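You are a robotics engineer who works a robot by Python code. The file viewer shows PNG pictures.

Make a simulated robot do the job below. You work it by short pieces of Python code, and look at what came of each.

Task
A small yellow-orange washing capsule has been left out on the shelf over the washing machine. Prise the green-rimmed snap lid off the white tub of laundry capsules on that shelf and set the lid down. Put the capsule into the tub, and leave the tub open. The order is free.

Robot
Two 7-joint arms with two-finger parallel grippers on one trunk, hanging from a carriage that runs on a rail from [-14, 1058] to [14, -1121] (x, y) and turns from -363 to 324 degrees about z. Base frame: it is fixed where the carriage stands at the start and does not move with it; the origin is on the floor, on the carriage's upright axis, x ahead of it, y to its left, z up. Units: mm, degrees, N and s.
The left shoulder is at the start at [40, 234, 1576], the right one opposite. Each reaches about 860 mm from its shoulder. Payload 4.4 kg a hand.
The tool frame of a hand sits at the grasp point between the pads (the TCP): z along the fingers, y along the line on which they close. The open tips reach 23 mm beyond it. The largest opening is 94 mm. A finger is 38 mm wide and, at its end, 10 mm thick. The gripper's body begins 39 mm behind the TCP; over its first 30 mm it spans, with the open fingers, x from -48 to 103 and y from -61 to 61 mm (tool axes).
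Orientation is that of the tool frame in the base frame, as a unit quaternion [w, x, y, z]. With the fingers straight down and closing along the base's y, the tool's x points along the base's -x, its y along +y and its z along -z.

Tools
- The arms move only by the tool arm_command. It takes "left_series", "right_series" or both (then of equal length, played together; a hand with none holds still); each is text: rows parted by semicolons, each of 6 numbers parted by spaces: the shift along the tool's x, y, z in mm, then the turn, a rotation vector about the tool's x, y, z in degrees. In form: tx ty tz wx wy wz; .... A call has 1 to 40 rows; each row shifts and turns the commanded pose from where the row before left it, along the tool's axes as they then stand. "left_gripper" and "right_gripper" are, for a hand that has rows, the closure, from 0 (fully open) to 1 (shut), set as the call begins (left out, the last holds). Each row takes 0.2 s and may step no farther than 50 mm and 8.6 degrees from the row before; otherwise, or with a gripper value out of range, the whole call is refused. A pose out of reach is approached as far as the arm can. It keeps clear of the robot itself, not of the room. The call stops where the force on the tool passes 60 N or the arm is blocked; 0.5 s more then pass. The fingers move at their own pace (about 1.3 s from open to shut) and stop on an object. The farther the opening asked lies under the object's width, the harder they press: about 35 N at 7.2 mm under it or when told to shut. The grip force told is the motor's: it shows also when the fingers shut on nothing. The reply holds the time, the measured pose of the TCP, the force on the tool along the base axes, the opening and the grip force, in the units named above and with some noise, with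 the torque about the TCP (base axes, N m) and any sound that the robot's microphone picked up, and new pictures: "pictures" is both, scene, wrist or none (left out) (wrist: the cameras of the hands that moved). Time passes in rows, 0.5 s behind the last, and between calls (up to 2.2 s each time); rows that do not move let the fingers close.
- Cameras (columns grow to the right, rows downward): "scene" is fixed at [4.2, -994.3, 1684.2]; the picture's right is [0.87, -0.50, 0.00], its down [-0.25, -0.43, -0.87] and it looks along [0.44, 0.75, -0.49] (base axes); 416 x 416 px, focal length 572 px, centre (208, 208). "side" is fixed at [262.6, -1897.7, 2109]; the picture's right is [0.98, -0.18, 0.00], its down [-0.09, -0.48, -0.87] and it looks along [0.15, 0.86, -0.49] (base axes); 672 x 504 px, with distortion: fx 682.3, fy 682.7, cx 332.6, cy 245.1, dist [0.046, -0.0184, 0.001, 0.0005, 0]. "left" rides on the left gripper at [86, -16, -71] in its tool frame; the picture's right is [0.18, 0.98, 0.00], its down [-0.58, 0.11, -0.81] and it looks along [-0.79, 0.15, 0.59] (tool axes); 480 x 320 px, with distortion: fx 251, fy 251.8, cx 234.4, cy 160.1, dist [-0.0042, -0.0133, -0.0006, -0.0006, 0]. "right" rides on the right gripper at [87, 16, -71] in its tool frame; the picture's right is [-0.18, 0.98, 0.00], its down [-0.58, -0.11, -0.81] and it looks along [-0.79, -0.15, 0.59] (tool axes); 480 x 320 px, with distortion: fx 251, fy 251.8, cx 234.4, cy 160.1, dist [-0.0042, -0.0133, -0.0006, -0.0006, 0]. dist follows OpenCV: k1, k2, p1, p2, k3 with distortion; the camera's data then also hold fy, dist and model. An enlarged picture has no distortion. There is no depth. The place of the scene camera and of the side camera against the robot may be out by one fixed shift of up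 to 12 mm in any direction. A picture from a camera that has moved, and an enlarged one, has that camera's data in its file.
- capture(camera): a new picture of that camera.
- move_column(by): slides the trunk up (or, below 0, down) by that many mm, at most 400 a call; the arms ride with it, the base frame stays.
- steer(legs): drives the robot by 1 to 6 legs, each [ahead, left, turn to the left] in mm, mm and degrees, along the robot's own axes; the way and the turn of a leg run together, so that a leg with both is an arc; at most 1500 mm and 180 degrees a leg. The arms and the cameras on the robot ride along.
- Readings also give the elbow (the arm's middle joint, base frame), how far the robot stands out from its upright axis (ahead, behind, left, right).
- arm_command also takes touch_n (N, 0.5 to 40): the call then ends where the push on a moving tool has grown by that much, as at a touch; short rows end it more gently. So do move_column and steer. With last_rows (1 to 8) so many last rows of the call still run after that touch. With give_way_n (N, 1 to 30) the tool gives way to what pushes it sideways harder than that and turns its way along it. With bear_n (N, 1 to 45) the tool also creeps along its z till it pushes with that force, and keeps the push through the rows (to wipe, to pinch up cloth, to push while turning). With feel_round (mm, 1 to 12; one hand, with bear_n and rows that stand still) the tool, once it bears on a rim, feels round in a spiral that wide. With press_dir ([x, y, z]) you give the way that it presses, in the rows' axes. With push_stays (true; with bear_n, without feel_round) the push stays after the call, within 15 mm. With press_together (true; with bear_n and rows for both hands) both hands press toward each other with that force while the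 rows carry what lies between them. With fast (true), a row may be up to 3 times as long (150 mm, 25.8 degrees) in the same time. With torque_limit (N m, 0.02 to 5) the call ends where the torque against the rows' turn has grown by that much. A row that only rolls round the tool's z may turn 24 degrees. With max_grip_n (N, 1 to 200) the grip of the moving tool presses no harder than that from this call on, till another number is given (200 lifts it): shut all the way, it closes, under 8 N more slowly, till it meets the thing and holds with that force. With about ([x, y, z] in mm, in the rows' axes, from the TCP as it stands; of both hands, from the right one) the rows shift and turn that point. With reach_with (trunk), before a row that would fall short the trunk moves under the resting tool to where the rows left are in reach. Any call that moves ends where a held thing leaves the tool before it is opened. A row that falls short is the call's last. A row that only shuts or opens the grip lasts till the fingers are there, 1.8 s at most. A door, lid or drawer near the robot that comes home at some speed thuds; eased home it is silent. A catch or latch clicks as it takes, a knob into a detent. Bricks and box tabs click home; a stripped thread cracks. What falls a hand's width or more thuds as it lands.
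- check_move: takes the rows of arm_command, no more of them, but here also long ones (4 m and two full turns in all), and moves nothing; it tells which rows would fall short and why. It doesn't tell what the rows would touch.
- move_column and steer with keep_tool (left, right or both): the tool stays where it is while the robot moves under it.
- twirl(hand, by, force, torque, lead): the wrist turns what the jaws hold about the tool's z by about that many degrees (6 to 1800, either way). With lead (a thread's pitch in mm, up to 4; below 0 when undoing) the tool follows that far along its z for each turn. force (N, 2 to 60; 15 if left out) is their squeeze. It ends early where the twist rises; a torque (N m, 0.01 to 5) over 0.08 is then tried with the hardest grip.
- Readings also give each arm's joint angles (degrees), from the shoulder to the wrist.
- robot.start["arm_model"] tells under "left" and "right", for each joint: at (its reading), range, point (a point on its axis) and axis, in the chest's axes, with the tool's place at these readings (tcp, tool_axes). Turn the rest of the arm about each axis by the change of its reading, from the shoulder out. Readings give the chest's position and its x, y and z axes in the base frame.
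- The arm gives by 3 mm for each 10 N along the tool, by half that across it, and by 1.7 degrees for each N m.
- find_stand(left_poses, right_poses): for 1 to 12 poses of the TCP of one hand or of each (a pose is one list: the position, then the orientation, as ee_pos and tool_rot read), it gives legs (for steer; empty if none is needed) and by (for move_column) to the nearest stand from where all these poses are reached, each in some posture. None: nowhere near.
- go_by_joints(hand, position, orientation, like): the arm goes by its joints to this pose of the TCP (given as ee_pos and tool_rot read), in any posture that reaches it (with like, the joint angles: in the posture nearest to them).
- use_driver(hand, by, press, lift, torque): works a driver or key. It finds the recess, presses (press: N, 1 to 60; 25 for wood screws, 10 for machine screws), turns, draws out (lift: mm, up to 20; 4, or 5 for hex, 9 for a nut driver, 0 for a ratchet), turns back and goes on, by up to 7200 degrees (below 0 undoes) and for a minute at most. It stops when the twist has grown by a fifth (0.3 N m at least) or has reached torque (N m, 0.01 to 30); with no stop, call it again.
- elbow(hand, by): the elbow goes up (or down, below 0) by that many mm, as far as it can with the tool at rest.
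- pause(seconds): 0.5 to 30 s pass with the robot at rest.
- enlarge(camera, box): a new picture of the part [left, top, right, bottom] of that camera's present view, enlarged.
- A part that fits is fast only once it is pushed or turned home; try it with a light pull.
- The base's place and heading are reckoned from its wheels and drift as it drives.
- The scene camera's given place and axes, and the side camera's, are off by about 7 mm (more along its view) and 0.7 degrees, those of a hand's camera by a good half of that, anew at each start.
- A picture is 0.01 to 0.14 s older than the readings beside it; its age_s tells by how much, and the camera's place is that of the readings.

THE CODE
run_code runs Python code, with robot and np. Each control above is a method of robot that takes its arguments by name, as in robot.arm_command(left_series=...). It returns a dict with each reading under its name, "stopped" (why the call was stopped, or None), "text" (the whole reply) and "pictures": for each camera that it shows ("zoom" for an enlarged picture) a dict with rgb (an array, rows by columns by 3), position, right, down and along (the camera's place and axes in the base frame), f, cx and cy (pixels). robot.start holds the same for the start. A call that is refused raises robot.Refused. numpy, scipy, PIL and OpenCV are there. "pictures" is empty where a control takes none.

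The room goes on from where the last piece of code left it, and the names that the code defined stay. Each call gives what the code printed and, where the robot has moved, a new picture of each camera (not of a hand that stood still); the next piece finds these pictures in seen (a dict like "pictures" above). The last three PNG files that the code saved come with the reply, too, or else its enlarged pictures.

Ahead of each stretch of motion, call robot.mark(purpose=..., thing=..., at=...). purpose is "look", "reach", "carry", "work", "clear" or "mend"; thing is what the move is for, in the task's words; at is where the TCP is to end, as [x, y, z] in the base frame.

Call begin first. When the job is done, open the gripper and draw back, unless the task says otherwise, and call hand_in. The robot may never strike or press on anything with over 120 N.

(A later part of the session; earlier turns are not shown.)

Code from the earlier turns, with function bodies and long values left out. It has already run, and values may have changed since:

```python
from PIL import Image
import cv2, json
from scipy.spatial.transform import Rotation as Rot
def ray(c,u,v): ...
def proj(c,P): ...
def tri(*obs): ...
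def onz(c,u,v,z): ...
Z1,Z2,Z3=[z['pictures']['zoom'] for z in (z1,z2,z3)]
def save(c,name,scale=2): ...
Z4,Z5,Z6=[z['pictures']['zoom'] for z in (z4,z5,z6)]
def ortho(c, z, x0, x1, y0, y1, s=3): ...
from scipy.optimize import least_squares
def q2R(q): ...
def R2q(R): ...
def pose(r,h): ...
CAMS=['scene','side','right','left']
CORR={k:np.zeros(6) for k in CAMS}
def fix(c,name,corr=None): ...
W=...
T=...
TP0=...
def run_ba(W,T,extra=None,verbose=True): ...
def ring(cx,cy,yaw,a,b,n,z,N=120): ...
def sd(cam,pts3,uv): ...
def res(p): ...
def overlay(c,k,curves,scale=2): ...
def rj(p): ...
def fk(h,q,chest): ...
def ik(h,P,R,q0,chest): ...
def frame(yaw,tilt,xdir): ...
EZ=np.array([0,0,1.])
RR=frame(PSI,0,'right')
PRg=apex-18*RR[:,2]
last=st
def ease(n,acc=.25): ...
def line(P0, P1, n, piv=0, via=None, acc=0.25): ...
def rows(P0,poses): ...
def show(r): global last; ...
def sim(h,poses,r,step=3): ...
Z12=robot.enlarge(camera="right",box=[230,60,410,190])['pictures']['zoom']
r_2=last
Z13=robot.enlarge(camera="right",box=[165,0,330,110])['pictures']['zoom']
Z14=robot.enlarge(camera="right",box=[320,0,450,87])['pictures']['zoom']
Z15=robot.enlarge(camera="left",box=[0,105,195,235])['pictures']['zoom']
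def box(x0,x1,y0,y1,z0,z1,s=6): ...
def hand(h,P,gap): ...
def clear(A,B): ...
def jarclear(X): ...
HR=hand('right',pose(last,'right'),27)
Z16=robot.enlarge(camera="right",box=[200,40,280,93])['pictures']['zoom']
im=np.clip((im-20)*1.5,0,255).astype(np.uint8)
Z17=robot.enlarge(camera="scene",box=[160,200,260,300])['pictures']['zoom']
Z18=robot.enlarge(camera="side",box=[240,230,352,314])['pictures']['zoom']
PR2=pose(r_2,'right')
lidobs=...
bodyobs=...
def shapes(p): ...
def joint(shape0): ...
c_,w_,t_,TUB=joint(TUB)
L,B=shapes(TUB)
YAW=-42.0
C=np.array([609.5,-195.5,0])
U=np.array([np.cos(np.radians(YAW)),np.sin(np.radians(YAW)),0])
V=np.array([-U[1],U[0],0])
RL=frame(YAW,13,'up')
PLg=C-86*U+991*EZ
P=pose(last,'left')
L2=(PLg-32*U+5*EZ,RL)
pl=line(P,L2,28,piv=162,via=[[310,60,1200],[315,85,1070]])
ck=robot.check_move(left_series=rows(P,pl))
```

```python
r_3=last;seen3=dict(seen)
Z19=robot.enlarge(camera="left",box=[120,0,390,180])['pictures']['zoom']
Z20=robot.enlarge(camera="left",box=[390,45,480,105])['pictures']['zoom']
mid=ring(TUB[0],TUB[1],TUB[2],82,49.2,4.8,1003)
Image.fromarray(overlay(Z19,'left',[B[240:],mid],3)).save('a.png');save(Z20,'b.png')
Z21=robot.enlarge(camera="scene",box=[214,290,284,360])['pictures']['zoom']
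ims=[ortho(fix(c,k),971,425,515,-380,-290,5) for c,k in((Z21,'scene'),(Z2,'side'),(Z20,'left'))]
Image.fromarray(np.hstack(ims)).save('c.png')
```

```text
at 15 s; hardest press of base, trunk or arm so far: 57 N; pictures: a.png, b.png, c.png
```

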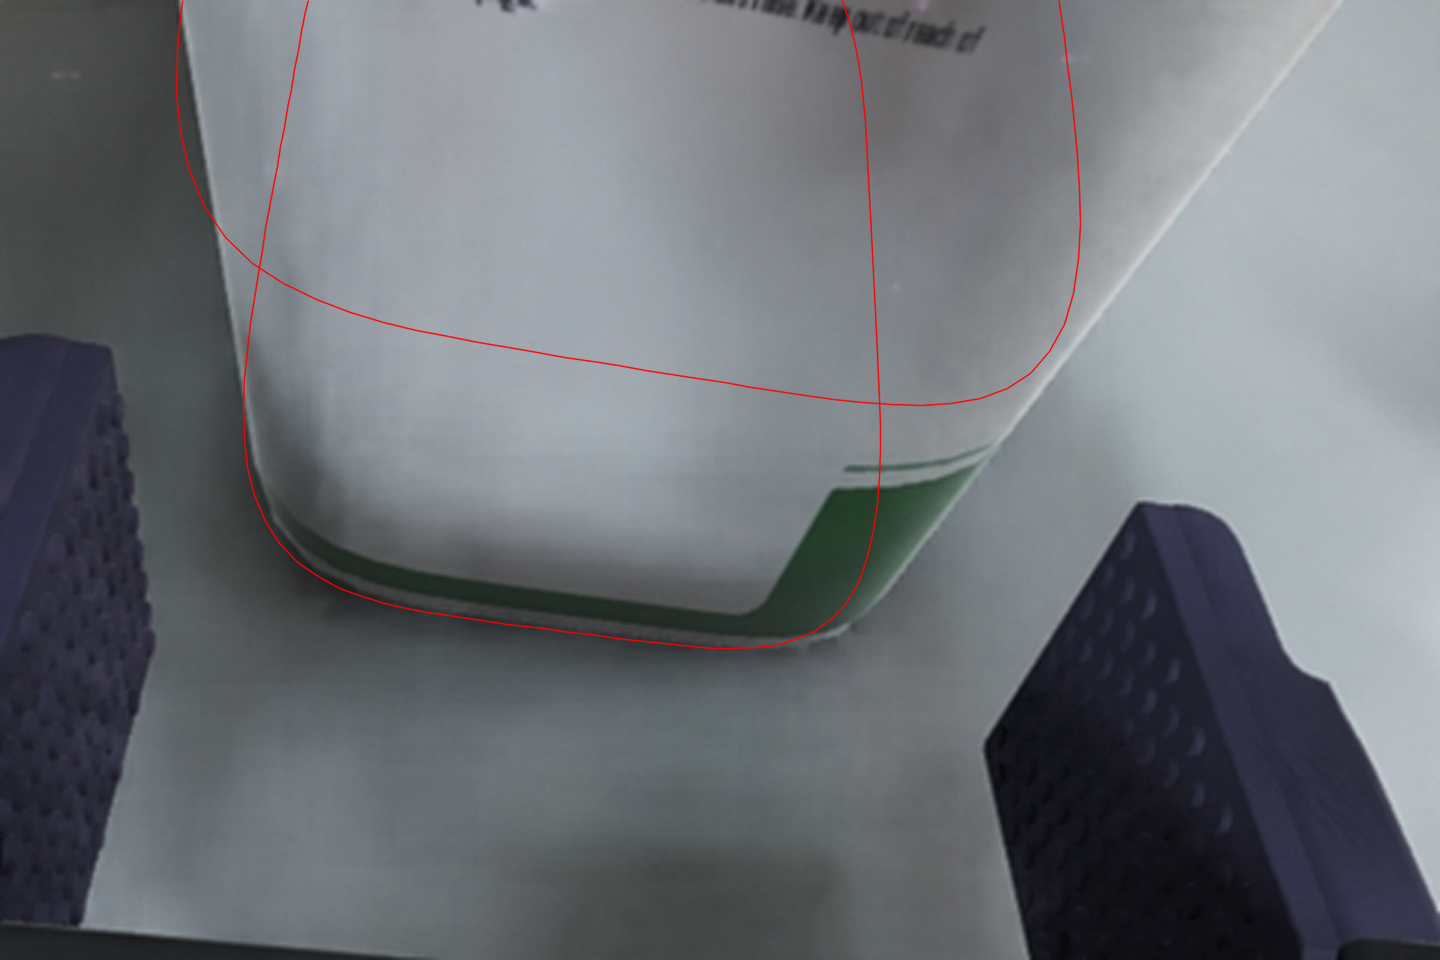

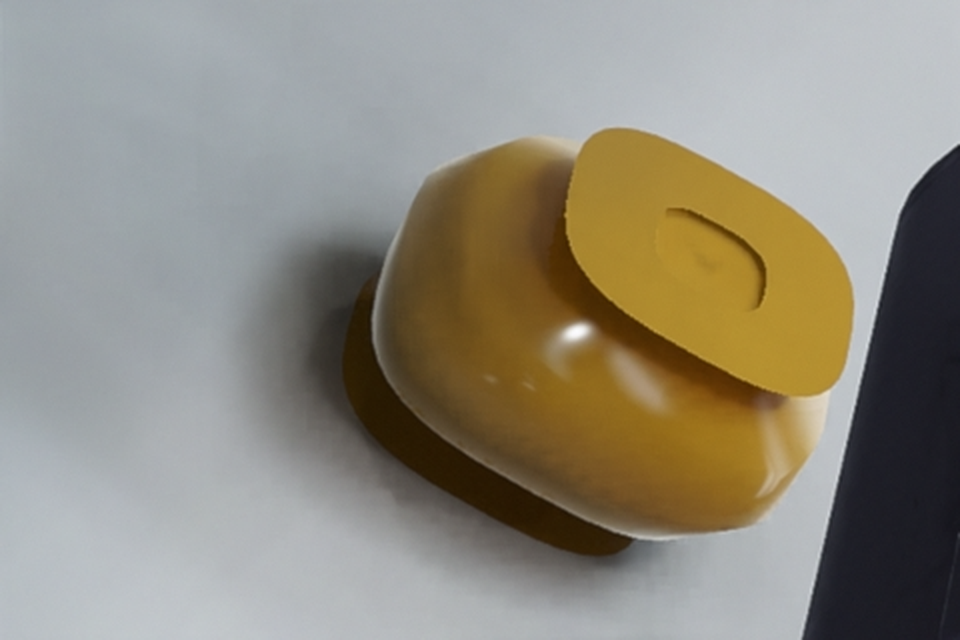

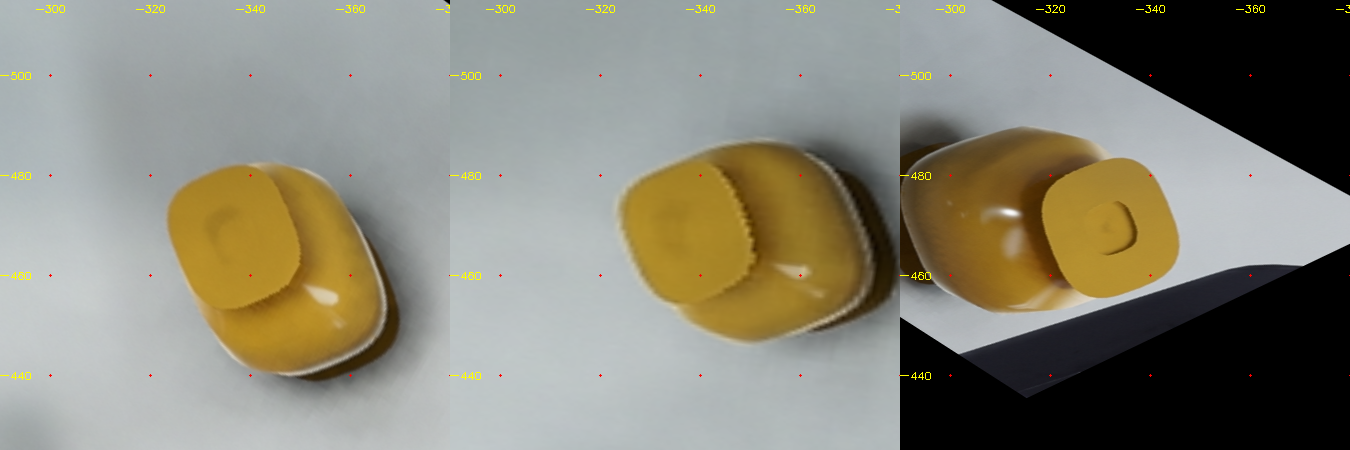

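```python
PL3=pose(r_3,'left')
print([ (proj(fix(Z19,'left'),PL3[0]+PL3[1]@np.array(p))[0]*3) for p in [(18,-47.5,23),(18,47.5,23),(-18,-47.5,23),(-18,47.5,23)]])
T+=[('pad',(1,-1,1),PL3,'left',Z19,110/3,348/3,1),('pad',(1,1,1),PL3,'left',Z19,1140/3,503/3,1),('pad',(-1,1,1),PL3,'left',Z19,984/3,745/3,1),('pad',(-1,-1,1),PL3,'left',Z19,153/3,640/3,2)]
bodyobs+=[('left',Z19,np.array([(181,10),(208,170),(235,330),(254,455),(280,530),(320,570),(400,600),(600,630),(780,647),(845,632),(900,568),(1050,380),(1200,183),(1335,12)])/3)]
W['lab2']+=[('left',Z19,834/3,489/3,1)]
W['captop']=[(k,c,*proj(fix(c,k),P)[0],1.5) for k,c,P in(('scene',Z21,[467.7,-336.7,971]),('side',Z2,[468.5,-337.4,971]),('left',Z20,[469.5,-332.1,971]))]
c_,w_,t_,TUB=joint(TUB);CORR.update(c_);L,B=shapes(TUB)
cc=fix(Z19,'left')
def rv_(p):
    q=TUB.copy();q[:2]+=p[0]*V[:2]+p[2]*U[:2];q[9]=p[1]*1.03;q[12]=p[1]*.97
    return sd(cc,shapes(q)[1],bodyobs[-1][2])
s=least_squares(rv_,[0,49,0]);print(s.x,s.fun)
Cn=np.r_[TUB[:2],0]+s.x[0]*V+s.x[2]*U;Un=np.array([np.cos(np.radians(TUB[2])),np.sin(np.radians(TUB[2])),0])
print('end in tool',PL3[1].T@(Cn-70*Un+1003*EZ-PL3[0]),Cn)
```

```text
[array([105.1, 328.2]), array([1137.6,  491.6]), array([144.9, 628.5]), array([982.9, 733.7])]
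93.2246499878535 371 7.70192892547132
scene [-1.84, 17.06, 6.29, -0.1, -0.1, -0.03]
side [7.15, 14.47, 14.59, 0.12, -0.21, -0.24]
right [1.01, -3.02, 5.67, 0.12, 0.34, 0.12]
left [-2.08, 3.92, -10.58, -0.61, 0.08, 0.25]
{'caps': array([ 467.9, -335.1,  959.6]), 'freshlid': array([ 649. , -246.2, 1067. ]), 'bublid': array([ 569. , -202.6, 1067. ]), 'bubside': array([ 555.9, -214.6,  971.4]), 'freshside': array([ 630.6, -275.6,  994.5]), 'bio': array([ 575.9, -232.6, 1009.1]), 'uptop': array([ 409.3, -530.9, 1371.1]), 'upbot': array([ 409.1, -532.2, 1343.3]), 'lowc': array([ 408. , -527.3,  948.8]), 'lab1': array([ 534.3, -159.3,  963.8]), 'lab2': array([ 533.6, -159.7,  989. ]), 'lab3': array([ 544.4, -155.8, 1066.9]), 'captop': array([ 468.4, -336.2,  969.8])} {'scr': array([  9.8,  61.9, -31.6]), 'tip': array([ 0. , 56.1, 23.2]), 'r1': array([ 26.1,  39.5, -48.3]), 'r2': array([ 26. ,  21.7, -48.3]), 'pad': array([18.2, 47.8, 22.3]), 'padn': array([16.9, 13.7, 22.9])}
{'cx': 608.4, 'cy': -196.8, 'yaw': -41.9, 'a': 90.7, 'b': 54.4, 'n': 4.9, 'zl': 1059.1, 'zh': 1068.5, 'at': 84.6, 'bt': 52.3, 'nb': 4.7, 'ab': 79.5, 'bb': 48.3, 'z0': 949.3} [0.4 0.4 0.2 0.2 0.4 0.1 0.4 0.3 0.3 0.7 0.1 0.3 0.5 0.5]
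[-0.2 50.1 -0.1] [ 0.4 -0.2 -0.9 -0.6  1.5  0.9 -1.  -1.4 -0.1  2.  -0.7  0.3 -0.5  0.1]
end in tool [18.9  1.8 44.4] [ 608.2 -196.9    0. ]
at 15 s; hardest press of base, trunk or arm so far: 57 N; pictures: none, as the robot has not moved
```

```python
C=Cn.copy();PLg=C-87*U+991*EZ
pl=line(L2,(PLg,RL),9,via=[PLg-18*U+1*EZ])
r=robot.arm_command(left_series=rows(L2,pl),touch_n=6);show(r)
Z0='0 0 0 0 0 0'
r=robot.arm_command(left_series=';'.join([Z0]*3),left_gripper=0.11);show(r)
```

```text
time_s: 17.8
left_ee_pos: [543.7, -139.3, 990.5]
left_tool_rot: [0.222, 0.732, -0.281, 0.579]
left_contact_force: [0.1, 0.0, 0.4]
left_moment: [0.02, 0.01, 0.02]
left_finger_gap: 94.0
left_finger_force: 0.1
left_joint angles: [16.9, -9.3, -36.3, 63.2, 44.1, -7.5, 137.8]
left_elbow: [172.3, 156.3, 1103.5]
right_ee_pos: [451.0, -201.1, 1061.0]
right_tool_rot: [0.572, -0.57, 0.416, -0.418]
right_contact_force: [-0.9, 1.1, -0.4]
right_moment: [-0.01, 0.02, -0.01]
right_finger_gap: 26.6
right_finger_force: 0.1
right_joint angles: [22.5, 50.3, -75.3, 108.0, -74.3, -49.6, 30.0]
right_elbow: [148.2, -504.5, 1206.2]
left joints allow a turn about the tool's z of: [360.0, 0.0]
trunk travel left (down, up): [-584.0, 186.0]
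robot x, y, heading: [-3.7, -0.8, -0.1]
stands out: [602.0, 94.0, 300.0, 579.0]
chest position: [0.5, 0.4, 1445.7]
chest axes: [[1.0, 0.0, -0.0001], [0.0, 1.0, 0.0], [0.0001, 0.0, 1.0]]
hardest press of base, trunk or arm so far: 57 N
stops so far: 1
time_s: 18.9
left_ee_pos: [543.7, -139.4, 990.4]
left_tool_rot: [0.223, 0.732, -0.281, 0.579]
left_contact_force: [0.0, -0.1, 0.9]
left_mean force: [0.02, -0.04, -0.08]
left_moment: [0.07, -0.01, -0.04]
left_finger_gap: 89.0
left_finger_force: 27.0
left_joint angles: [16.9, -9.2, -36.3, 63.2, 44.2, -7.5, 137.7]
left_elbow: [172.3, 156.3, 1103.5]
right_ee_pos: [451.2, -201.4, 1061.2]
right_tool_rot: [0.572, -0.57, 0.416, -0.418]
right_contact_force: [0.7, 0.8, -0.3]
right_mean force: [0.29, -0.05, 0.12]
right_moment: [0.02, -0.01, 0.01]
right_finger_gap: 26.6
right_finger_force: 0.1
right_joint angles: [22.5, 50.3, -75.3, 108.0, -74.3, -49.6, 30.0]
right_elbow: [148.2, -504.5, 1206.2]
left joints allow a turn about the tool's z of: [360.0, 0.0]
trunk travel left (down, up): [-584.0, 186.0]
robot x, y, heading: [-3.7, -0.8, -0.1]
stands out: [600.0, 94.0, 300.0, 579.0]
chest position: [0.6, 0.3, 1445.7]
chest axes: [[1.0, 0.0, 0.0], [0.0, 1.0, 0.0], [0.0, 0.0, 1.0]]
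hardest press of base, trunk or arm so far: 57 N
stops so far: 1
at 19 s; hardest press of base, trunk or arm so far: 57 N; pictures: scene, left, side
```

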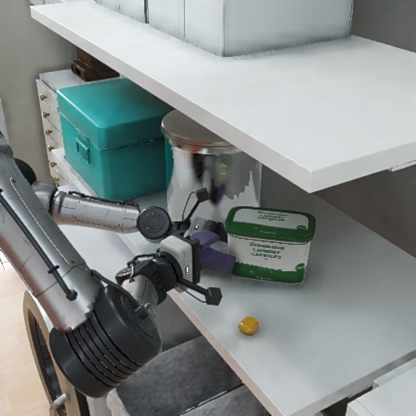

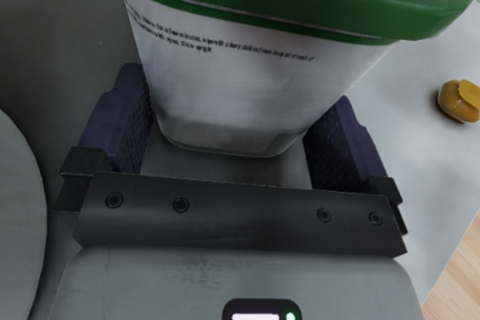

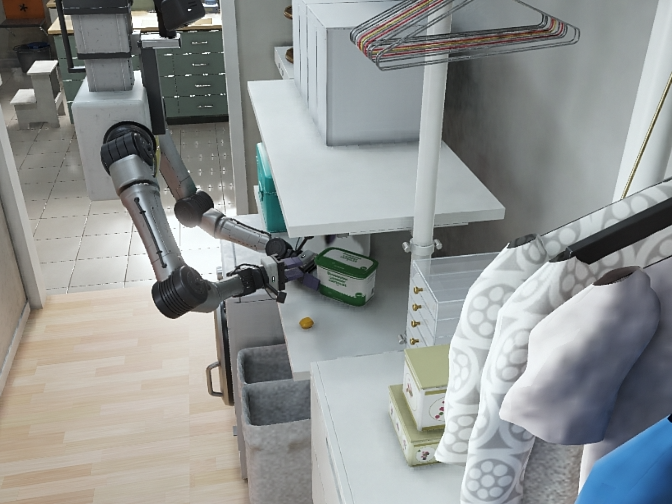

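```python
def zoom(cam,b): return robot.enlarge(camera=cam,box=b)['pictures']['zoom']
def shift(A,Bz,rect):
    x0,y0,x1,y1=rect;a=cv2.cvtColor(A['rgb'],cv2.COLOR_RGB2GRAY);b=cv2.cvtColor(Bz['rgb'],cv2.COLOR_RGB2GRAY)
    m=cv2.matchTemplate(b,a[y0:y1,x0:x1],cv2.TM_CCOEFF_NORMED);_,v,_,l=cv2.minMaxLoc(m);return l[0]-x0,l[1]-y0,round(v,2)
Za=zoom('scene',[215,190,325,300]);print(shift(Z1,Za,(130,195,265,262)),shift(Z1,Za,(300,130,350,155)))
Zb=zoom('right',[165,0,330,110]);print(shift(Z13,Zb,(150,170,250,236)))
HL=hand('left',(PLg,RL),89)
rg_=ring(*TUB[:6],1063.5,2000)
for psi in(8,12,15,18):
    R=frame(psi,0,'right');ap=rg_[np.argmin(rg_@R[:,2])];print(psi,ap,clear(HL,hand('right',(ap-18*R[:,2],R),27)))
Image.fromarray(overlay(Zb,'right',[L[:120],L[240:],B[:120]])).save('a.png')
Image.fromarray(overlay(seen['left'],'left',[L[:120],L[240:],B[240:]])).save('b.png')
```

```text
(0, 0, 1.0) (0, 0, 1.0)
(-3, 0, 0.91)
8 [ 517.3 -175.6 1063.5] 12.551486662509394
12 [ 517.6 -177.2 1063.5] 14.905276678171184
15 [ 517.9 -178.6 1063.5] 16.784740415625834
18 [ 518.2 -179.7 1063.5] 18.703995177346883
at 19 s; hardest press of base, trunk or arm so far: 57 N; pictures: a.png, b.png
```

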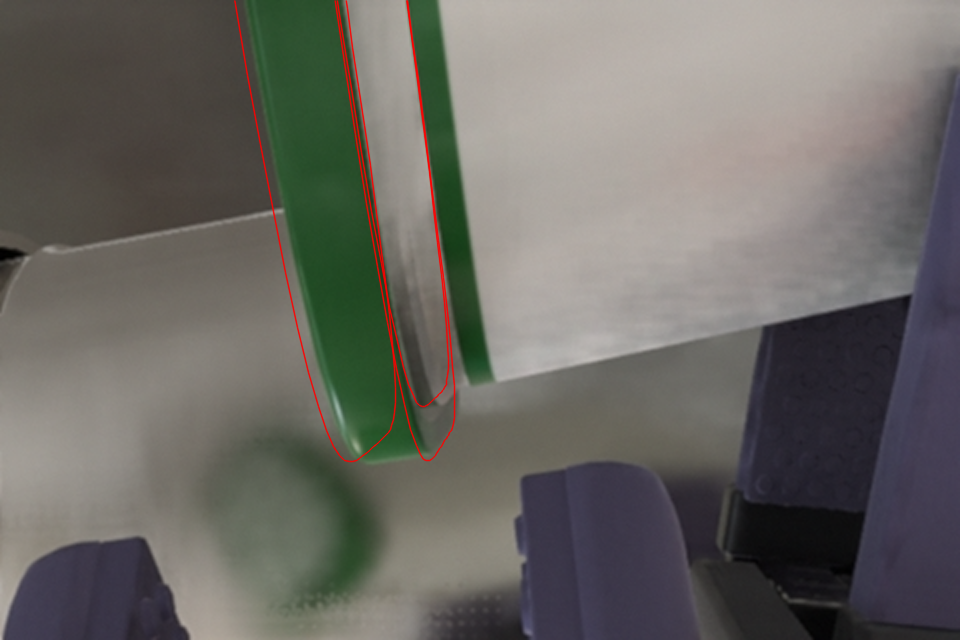

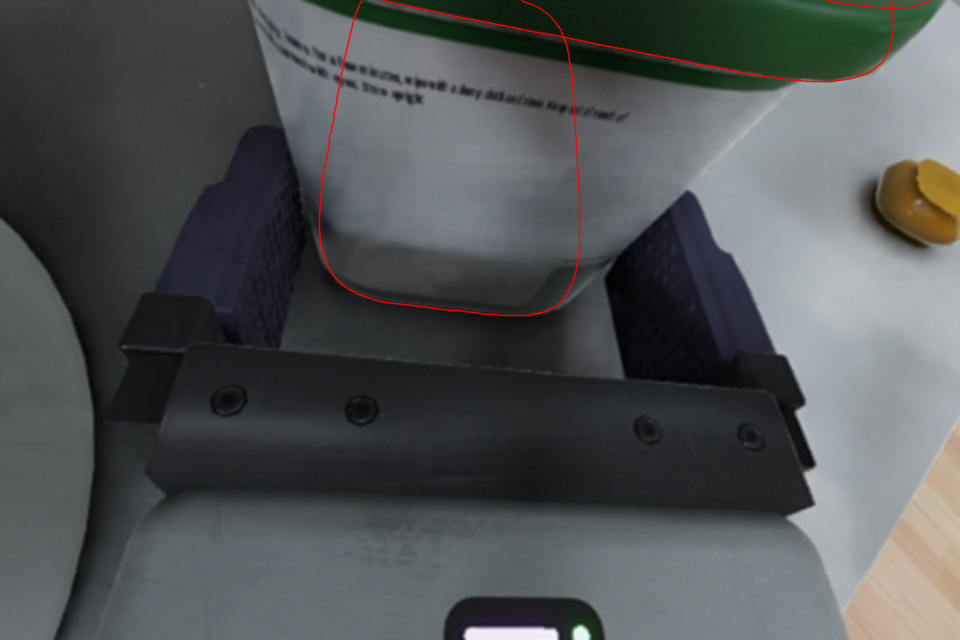

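```python
Pc=(PRg-55*RR[:,2],RR)
PSI=10;RR=frame(PSI,0,'right');rg_=ring(*TUB[:6],1063.2,2000);apex=rg_[np.argmin(rg_@RR[:,2])];PRg=apex-18.5*RR[:,2]
pr=line(Pc,(PRg,RR),11,via=[PRg-22*RR[:,2]])
robot.mark(purpose="reach",thing="green-rimmed snap lid",at=PRg.tolist())
r=robot.arm_command(right_series=rows(Pc,pr),touch_n=4);show(r)
Zc=zoom('right',[170,40,305,130]);save(Zc,'a.png')
Zd=zoom('scene',[195,205,265,275]);save(Zd,'b.png')
Ze=zoom('side',[270,225,382,309]);save(Ze,'c.png')
```

```text
time_s: 22.0
left_ee_pos: [543.7, -139.4, 990.4]
left_tool_rot: [0.223, 0.732, -0.281, 0.579]
left_contact_force: [-1.2, -0.8, 1.0]
left_moment: [-0.12, 0.05, -0.08]
left_finger_gap: 89.0
left_finger_force: 26.7
left_joint angles: [16.9, -9.2, -36.3, 63.2, 44.2, -7.5, 137.7]
left_elbow: [172.3, 156.3, 1103.5]
right_ee_pos: [498.9, -180.1, 1063.7]
right_tool_rot: [0.543, -0.541, 0.453, -0.456]
right_contact_force: [-0.7, 0.2, -0.2]
right_moment: [0.0, 0.02, 0.01]
right_finger_gap: 26.6
right_finger_force: 0.0
right_joint angles: [24.8, 42.2, -71.9, 102.7, -65.9, -52.8, 21.7]
right_elbow: [172.6, -464.1, 1180.3]
right joints allow a turn about the tool's z of: [340.0, -220.0]
trunk travel left (down, up): [-584.0, 186.0]
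robot x, y, heading: [-3.7, -0.8, -0.1]
stands out: [600.0, 94.0, 300.0, 542.0]
chest position: [0.6, 0.3, 1445.7]
chest axes: [[1.0, 0.0, 0.0], [0.0, 1.0, 0.0], [0.0, 0.0, 1.0]]
hardest press of base, trunk or arm so far: 57 N
stops so far: 1
at 22 s; hardest press of base, trunk or arm so far: 57 N; pictures: scene, right, side, a.png, b.png, c.png
```

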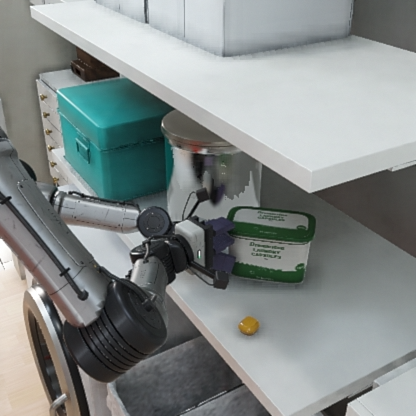

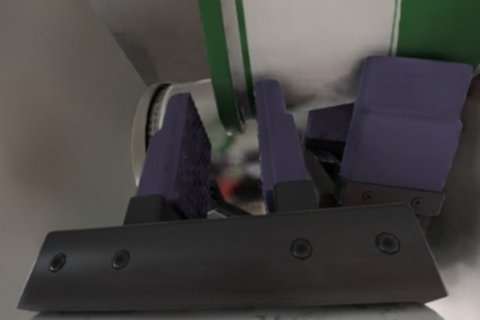

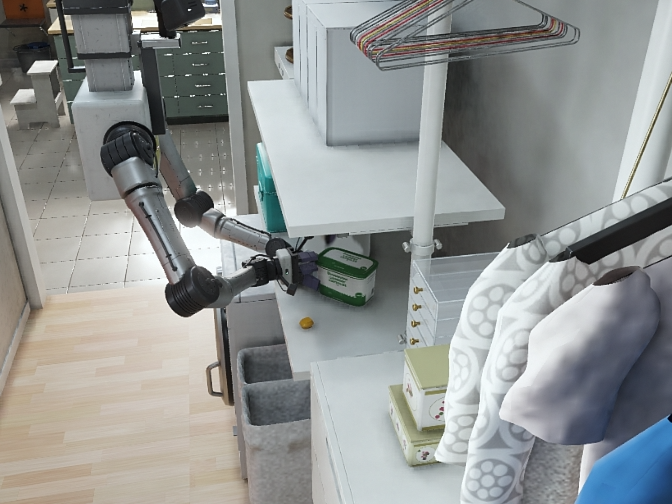

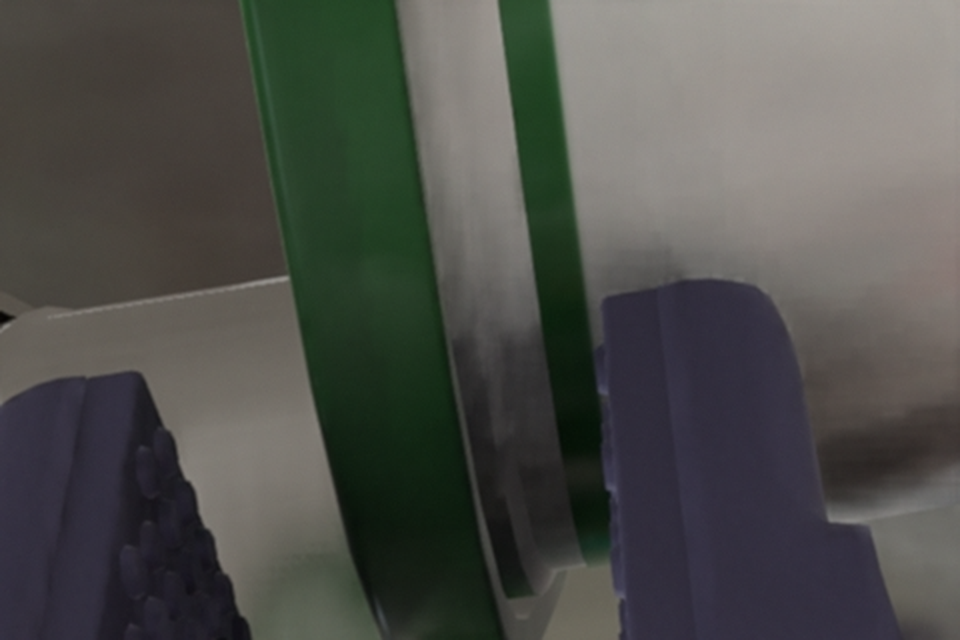

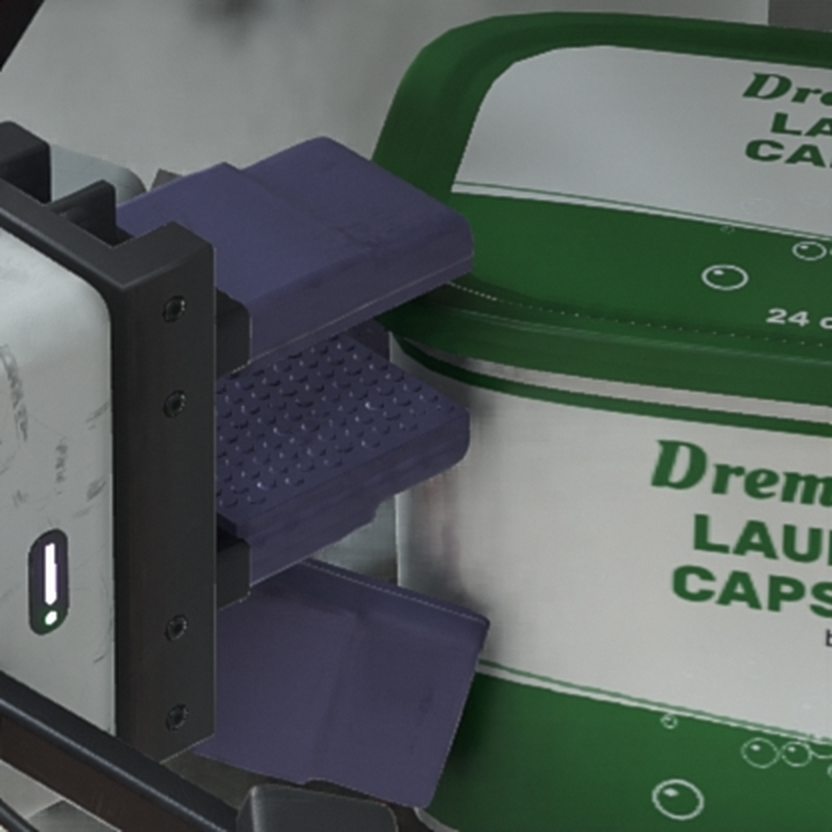

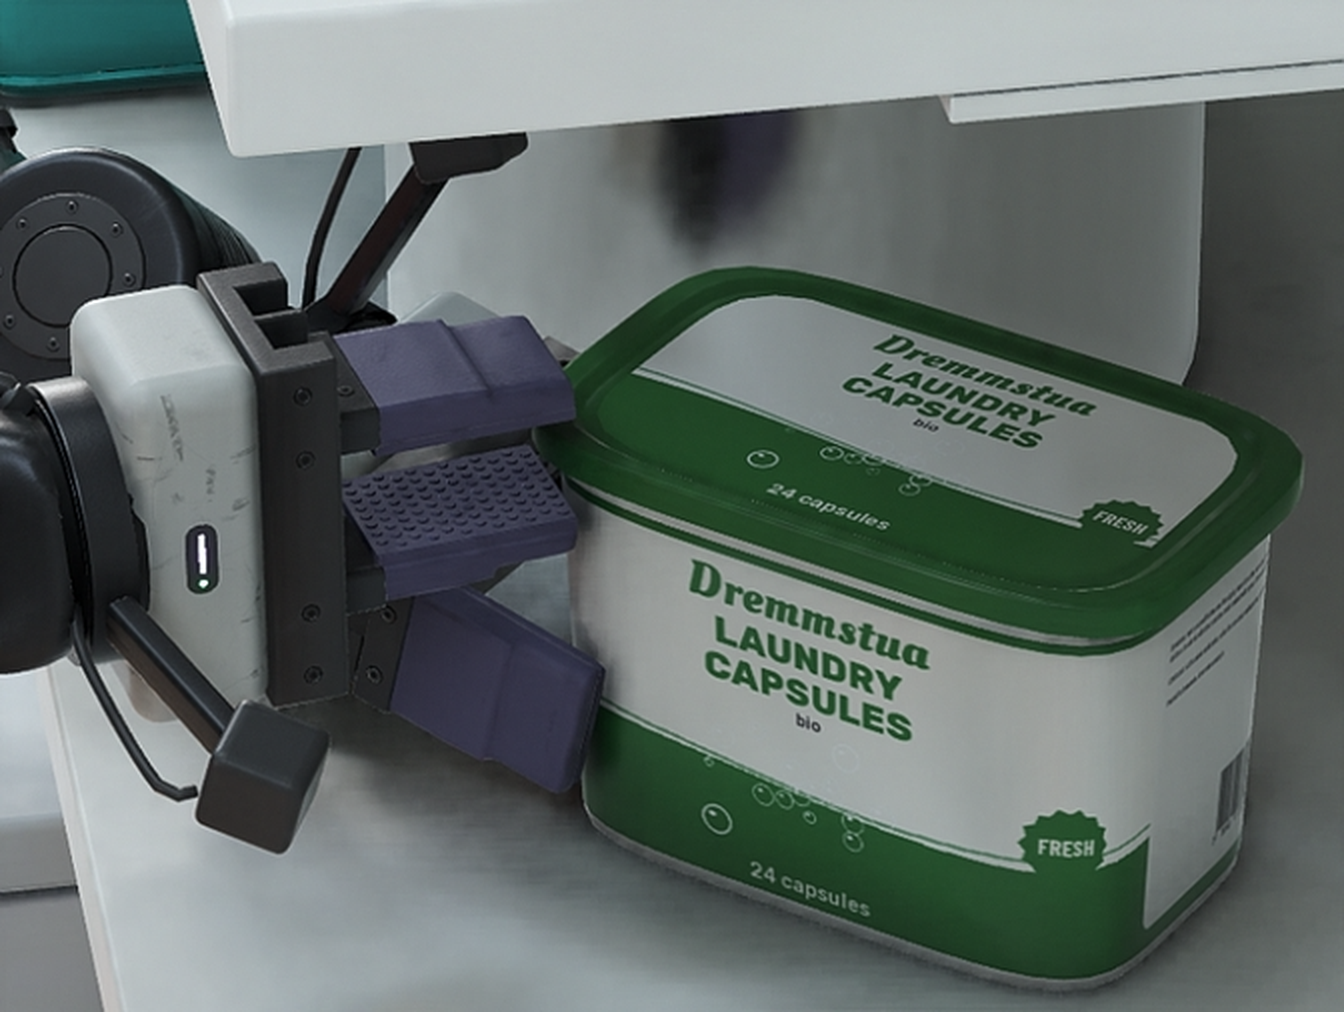

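```python
P=pose(last,'right')
def pads(P,g): return [np.array([(18,s*g/2,23),(-18,s*g/2,23),(-18,s*g/2,-20),(18,s*g/2,-20)])@P[1].T+P[0] for s in(1,-1)]
cur=pads(P,27)+[L[:120],L[120:240]]
print('model engagement',23-((rg_-P[0])@P[1][:,2]).min())
Zf=robot.capture(camera='left')['pictures']['left']
Image.fromarray(overlay(Zd,'scene',cur,3)[200:900,300:1000]).save('a.png')
Image.fromarray(overlay(Ze,'side',cur,5)[700:1500,950:1750]).save('b.png')
Image.fromarray(np.vstack([overlay(Zf,'left',cur,2),overlay(Zc,'right',cur,2)])).save('c.png')
```

```text
model engagement 4.124029345479354
at 22 s; hardest press of base, trunk or arm so far: 57 N; pictures: a.png, b.png, c.png
```

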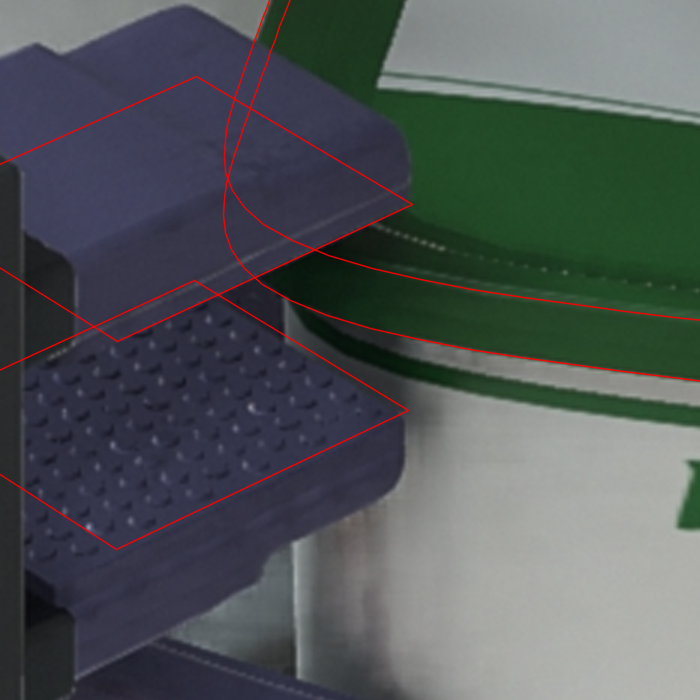

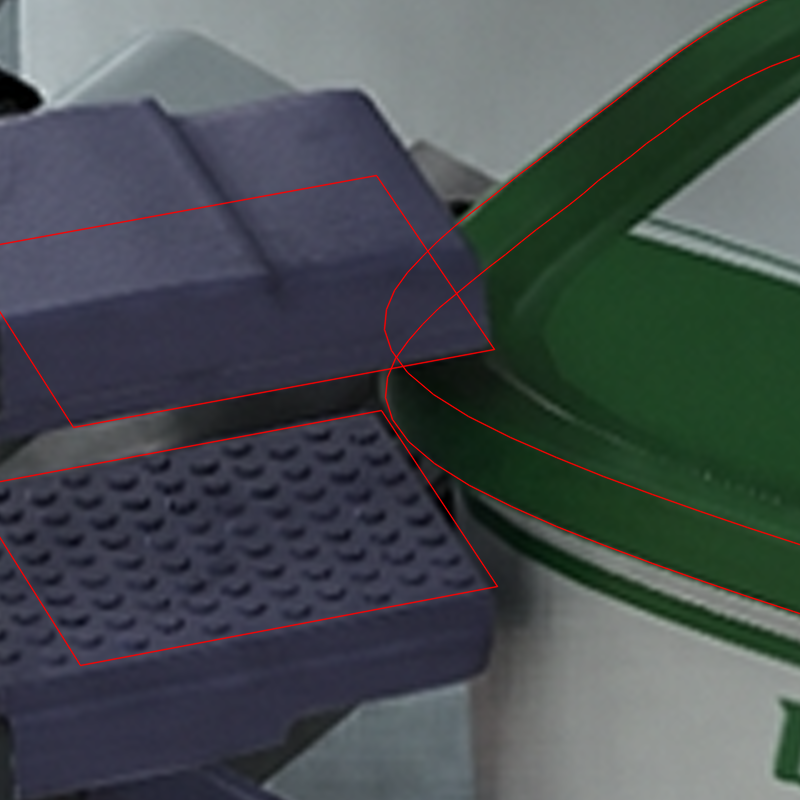

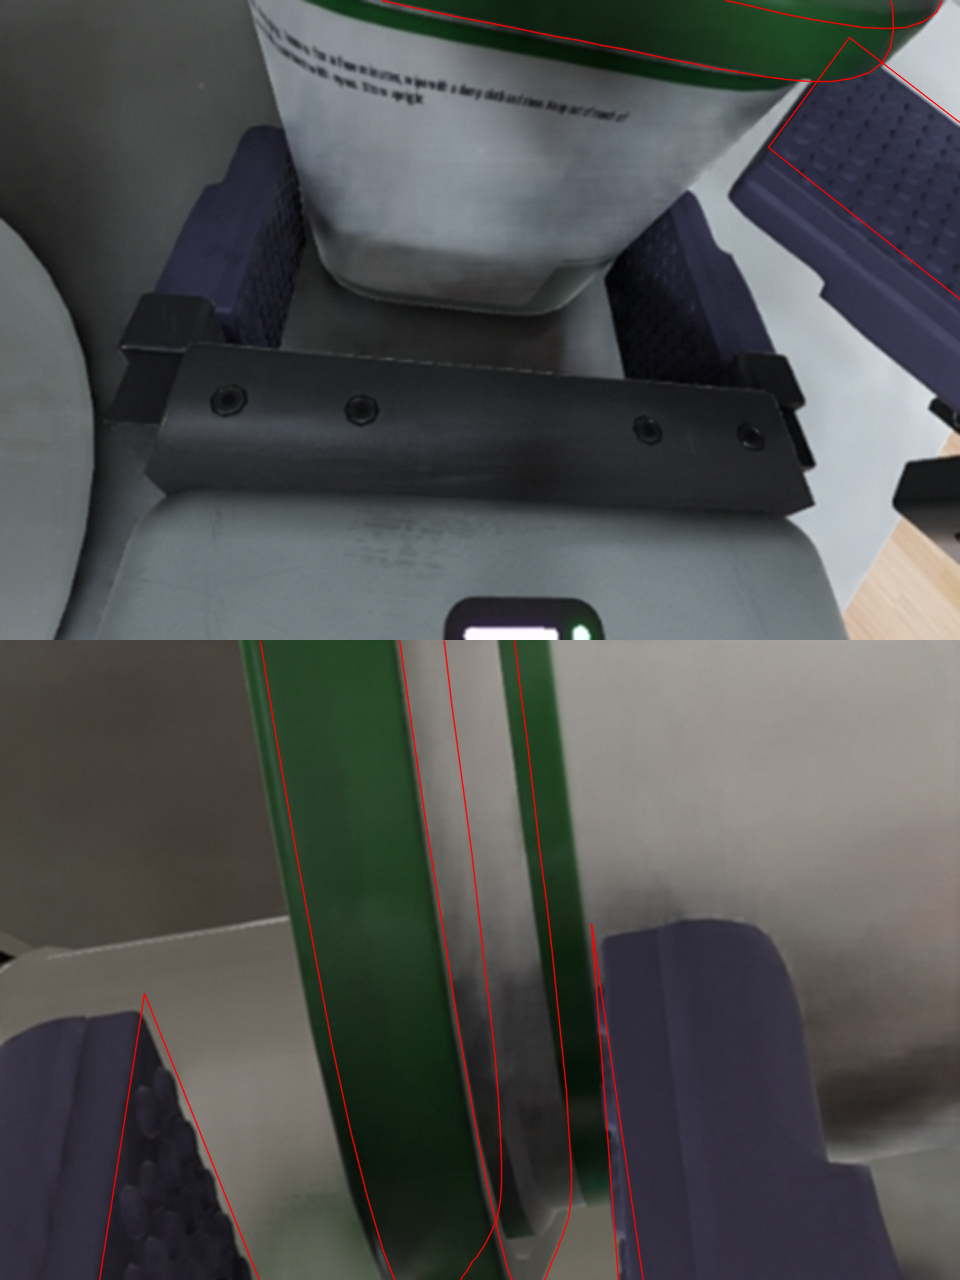

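```python
def brief(r):
    global last;last=r
    skip=('joint angles','chest','stands out','robot x','trunk travel','joints allow','tool_rot')
    print('\n'.join(l for l in r['text'].split('\n') if not any(s in l for s in skip)),'\n')
robot.mark(purpose="work",thing="green-rimmed snap lid",at=(PRg+20*EZ).tolist())
r=robot.arm_command(right_series='0 0 0.8 0 0 0;'+';'.join([Z0]*3),right_gripper=1);brief(r)
Pc=(PRg+0.8*RR[:,2],RR)
Zc2=zoom('right',[150,40,345,170]);save(Zc2,'a.png')
Ze2=zoom('side',[270,225,382,309]);save(Ze2,'b.png')
```

```text
time_s: 23.4
left_ee_pos: [543.7, -139.4, 990.4]
left_contact_force: [0.1, 0.9, 0.5]
left_mean force: [0.06, 0.15, 0.26]
left_moment: [-0.08, 0.01, -0.06]
left_finger_gap: 89.0
left_finger_force: 27.6
left_elbow: [172.3, 156.3, 1103.5]
right_ee_pos: [499.4, -180.5, 1063.8]
right_contact_force: [-0.8, -0.9, 1.3]
right_mean force: [-0.97, 0.51, 0.79]
right_moment: [0.01, -0.03, 0.03]
right_finger_gap: 8.6
right_finger_force: 35.1
right_elbow: [172.6, -464.1, 1180.3]
hardest press of base, trunk or arm so far: 57 N
stops so far: 1
at 23 s; hardest press of base, trunk or arm so far: 57 N; pictures: scene, right, side, a.png, b.png
```

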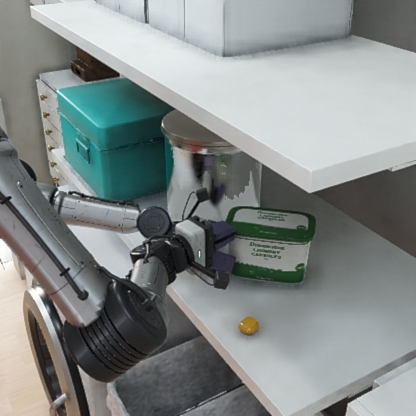

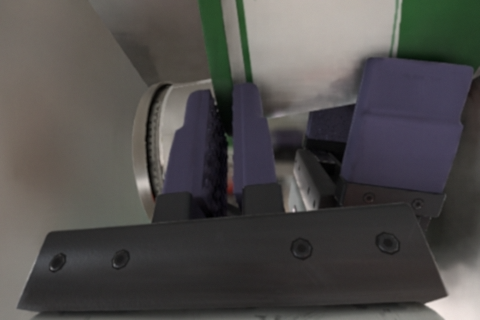

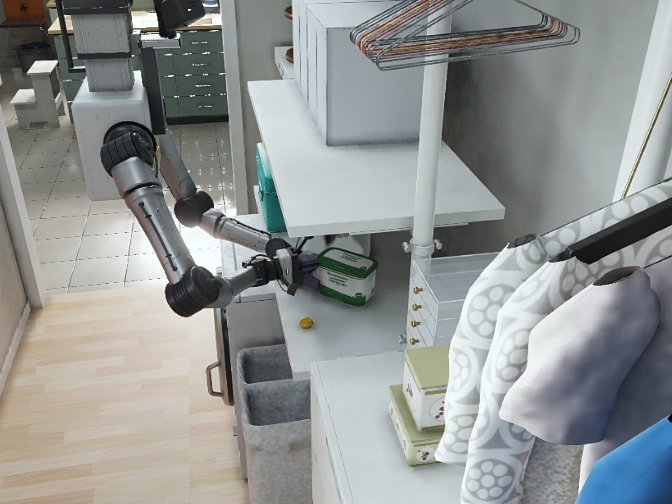

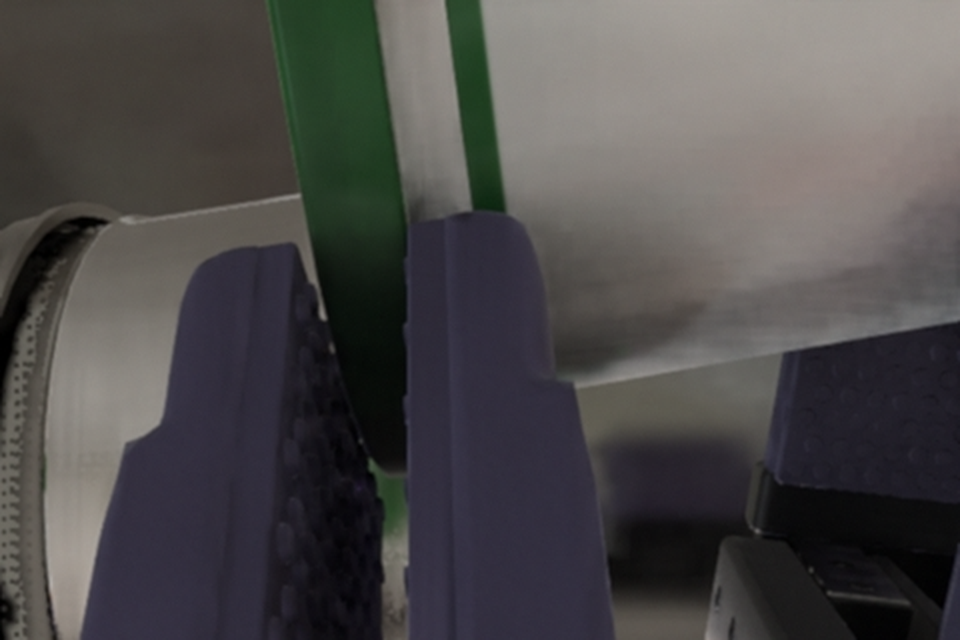

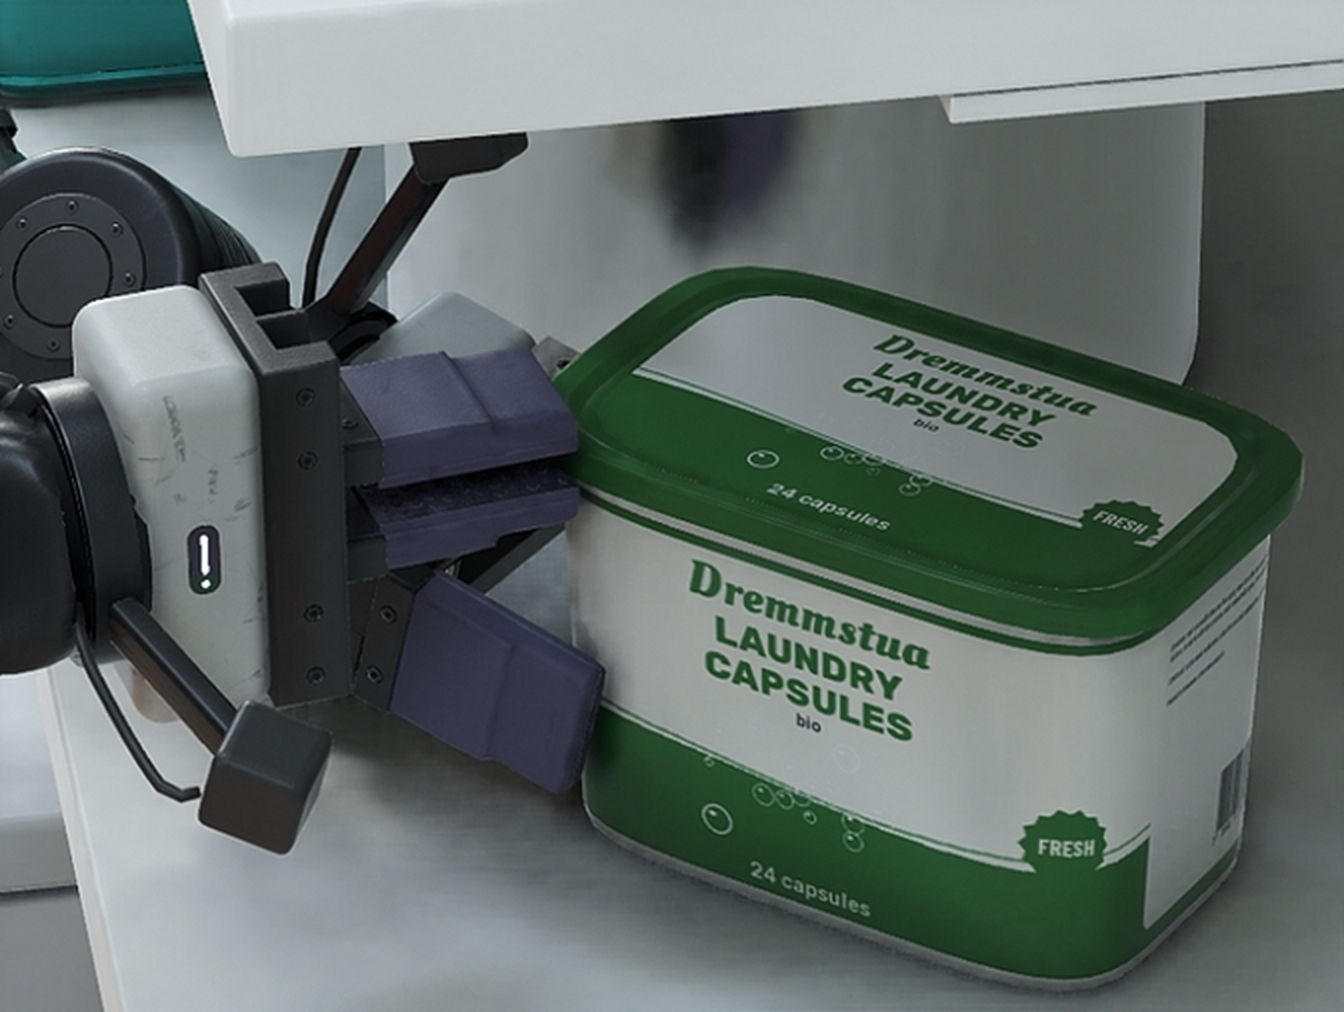

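```python
hinge=2*(C+1063.2*EZ)-apex;dh=(hinge-apex)/np.linalg.norm(hinge-apex);axis=np.cross(EZ,dh)
def swing(P,a):
    Rm=Rot.from_rotvec(axis*np.radians(a)).as_matrix();return hinge+Rm@(P[0]-hinge),Rm@P[1]
Pg=Pc
pr=[swing(Pg,a) for a in np.linspace(0,2.6,9)[1:]];pr+=[pr[-1]]*2;print(pr[-1][0]-Pg[0])
r=robot.arm_command(right_series=rows(Pc,pr));brief(r);Pc=pr[-1]
Ze3=zoom('side',[270,225,382,309]);save(Ze3,'b.png')
```

```text
[ 0.2 -0.   9.2]
time_s: 25.5
left_ee_pos: [543.2, -139.1, 990.4]
left_contact_force: [0.4, -0.2, 0.3]
left_mean force: [-0.83, 0.62, 0.54]
left_moment: [0.05, -0.09, 0.0]
left_finger_gap: 89.0
left_finger_force: 27.2
left_elbow: [170.7, 157.4, 1103.6]
right_ee_pos: [499.1, -181.1, 1072.3]
right_contact_force: [-0.7, -0.7, 0.1]
right_mean force: [-0.38, -0.79, -0.4]
right_moment: [0.01, 0.04, 0.01]
right_finger_gap: 8.6
right_finger_force: 34.9
right_elbow: [172.9, -470.0, 1187.0]
heard: pop
hardest press of base, trunk or arm so far: 57 N
stops so far: 1
at 26 s; hardest press of base, trunk or arm so far: 57 N; pictures: scene, right, side, b.png
```

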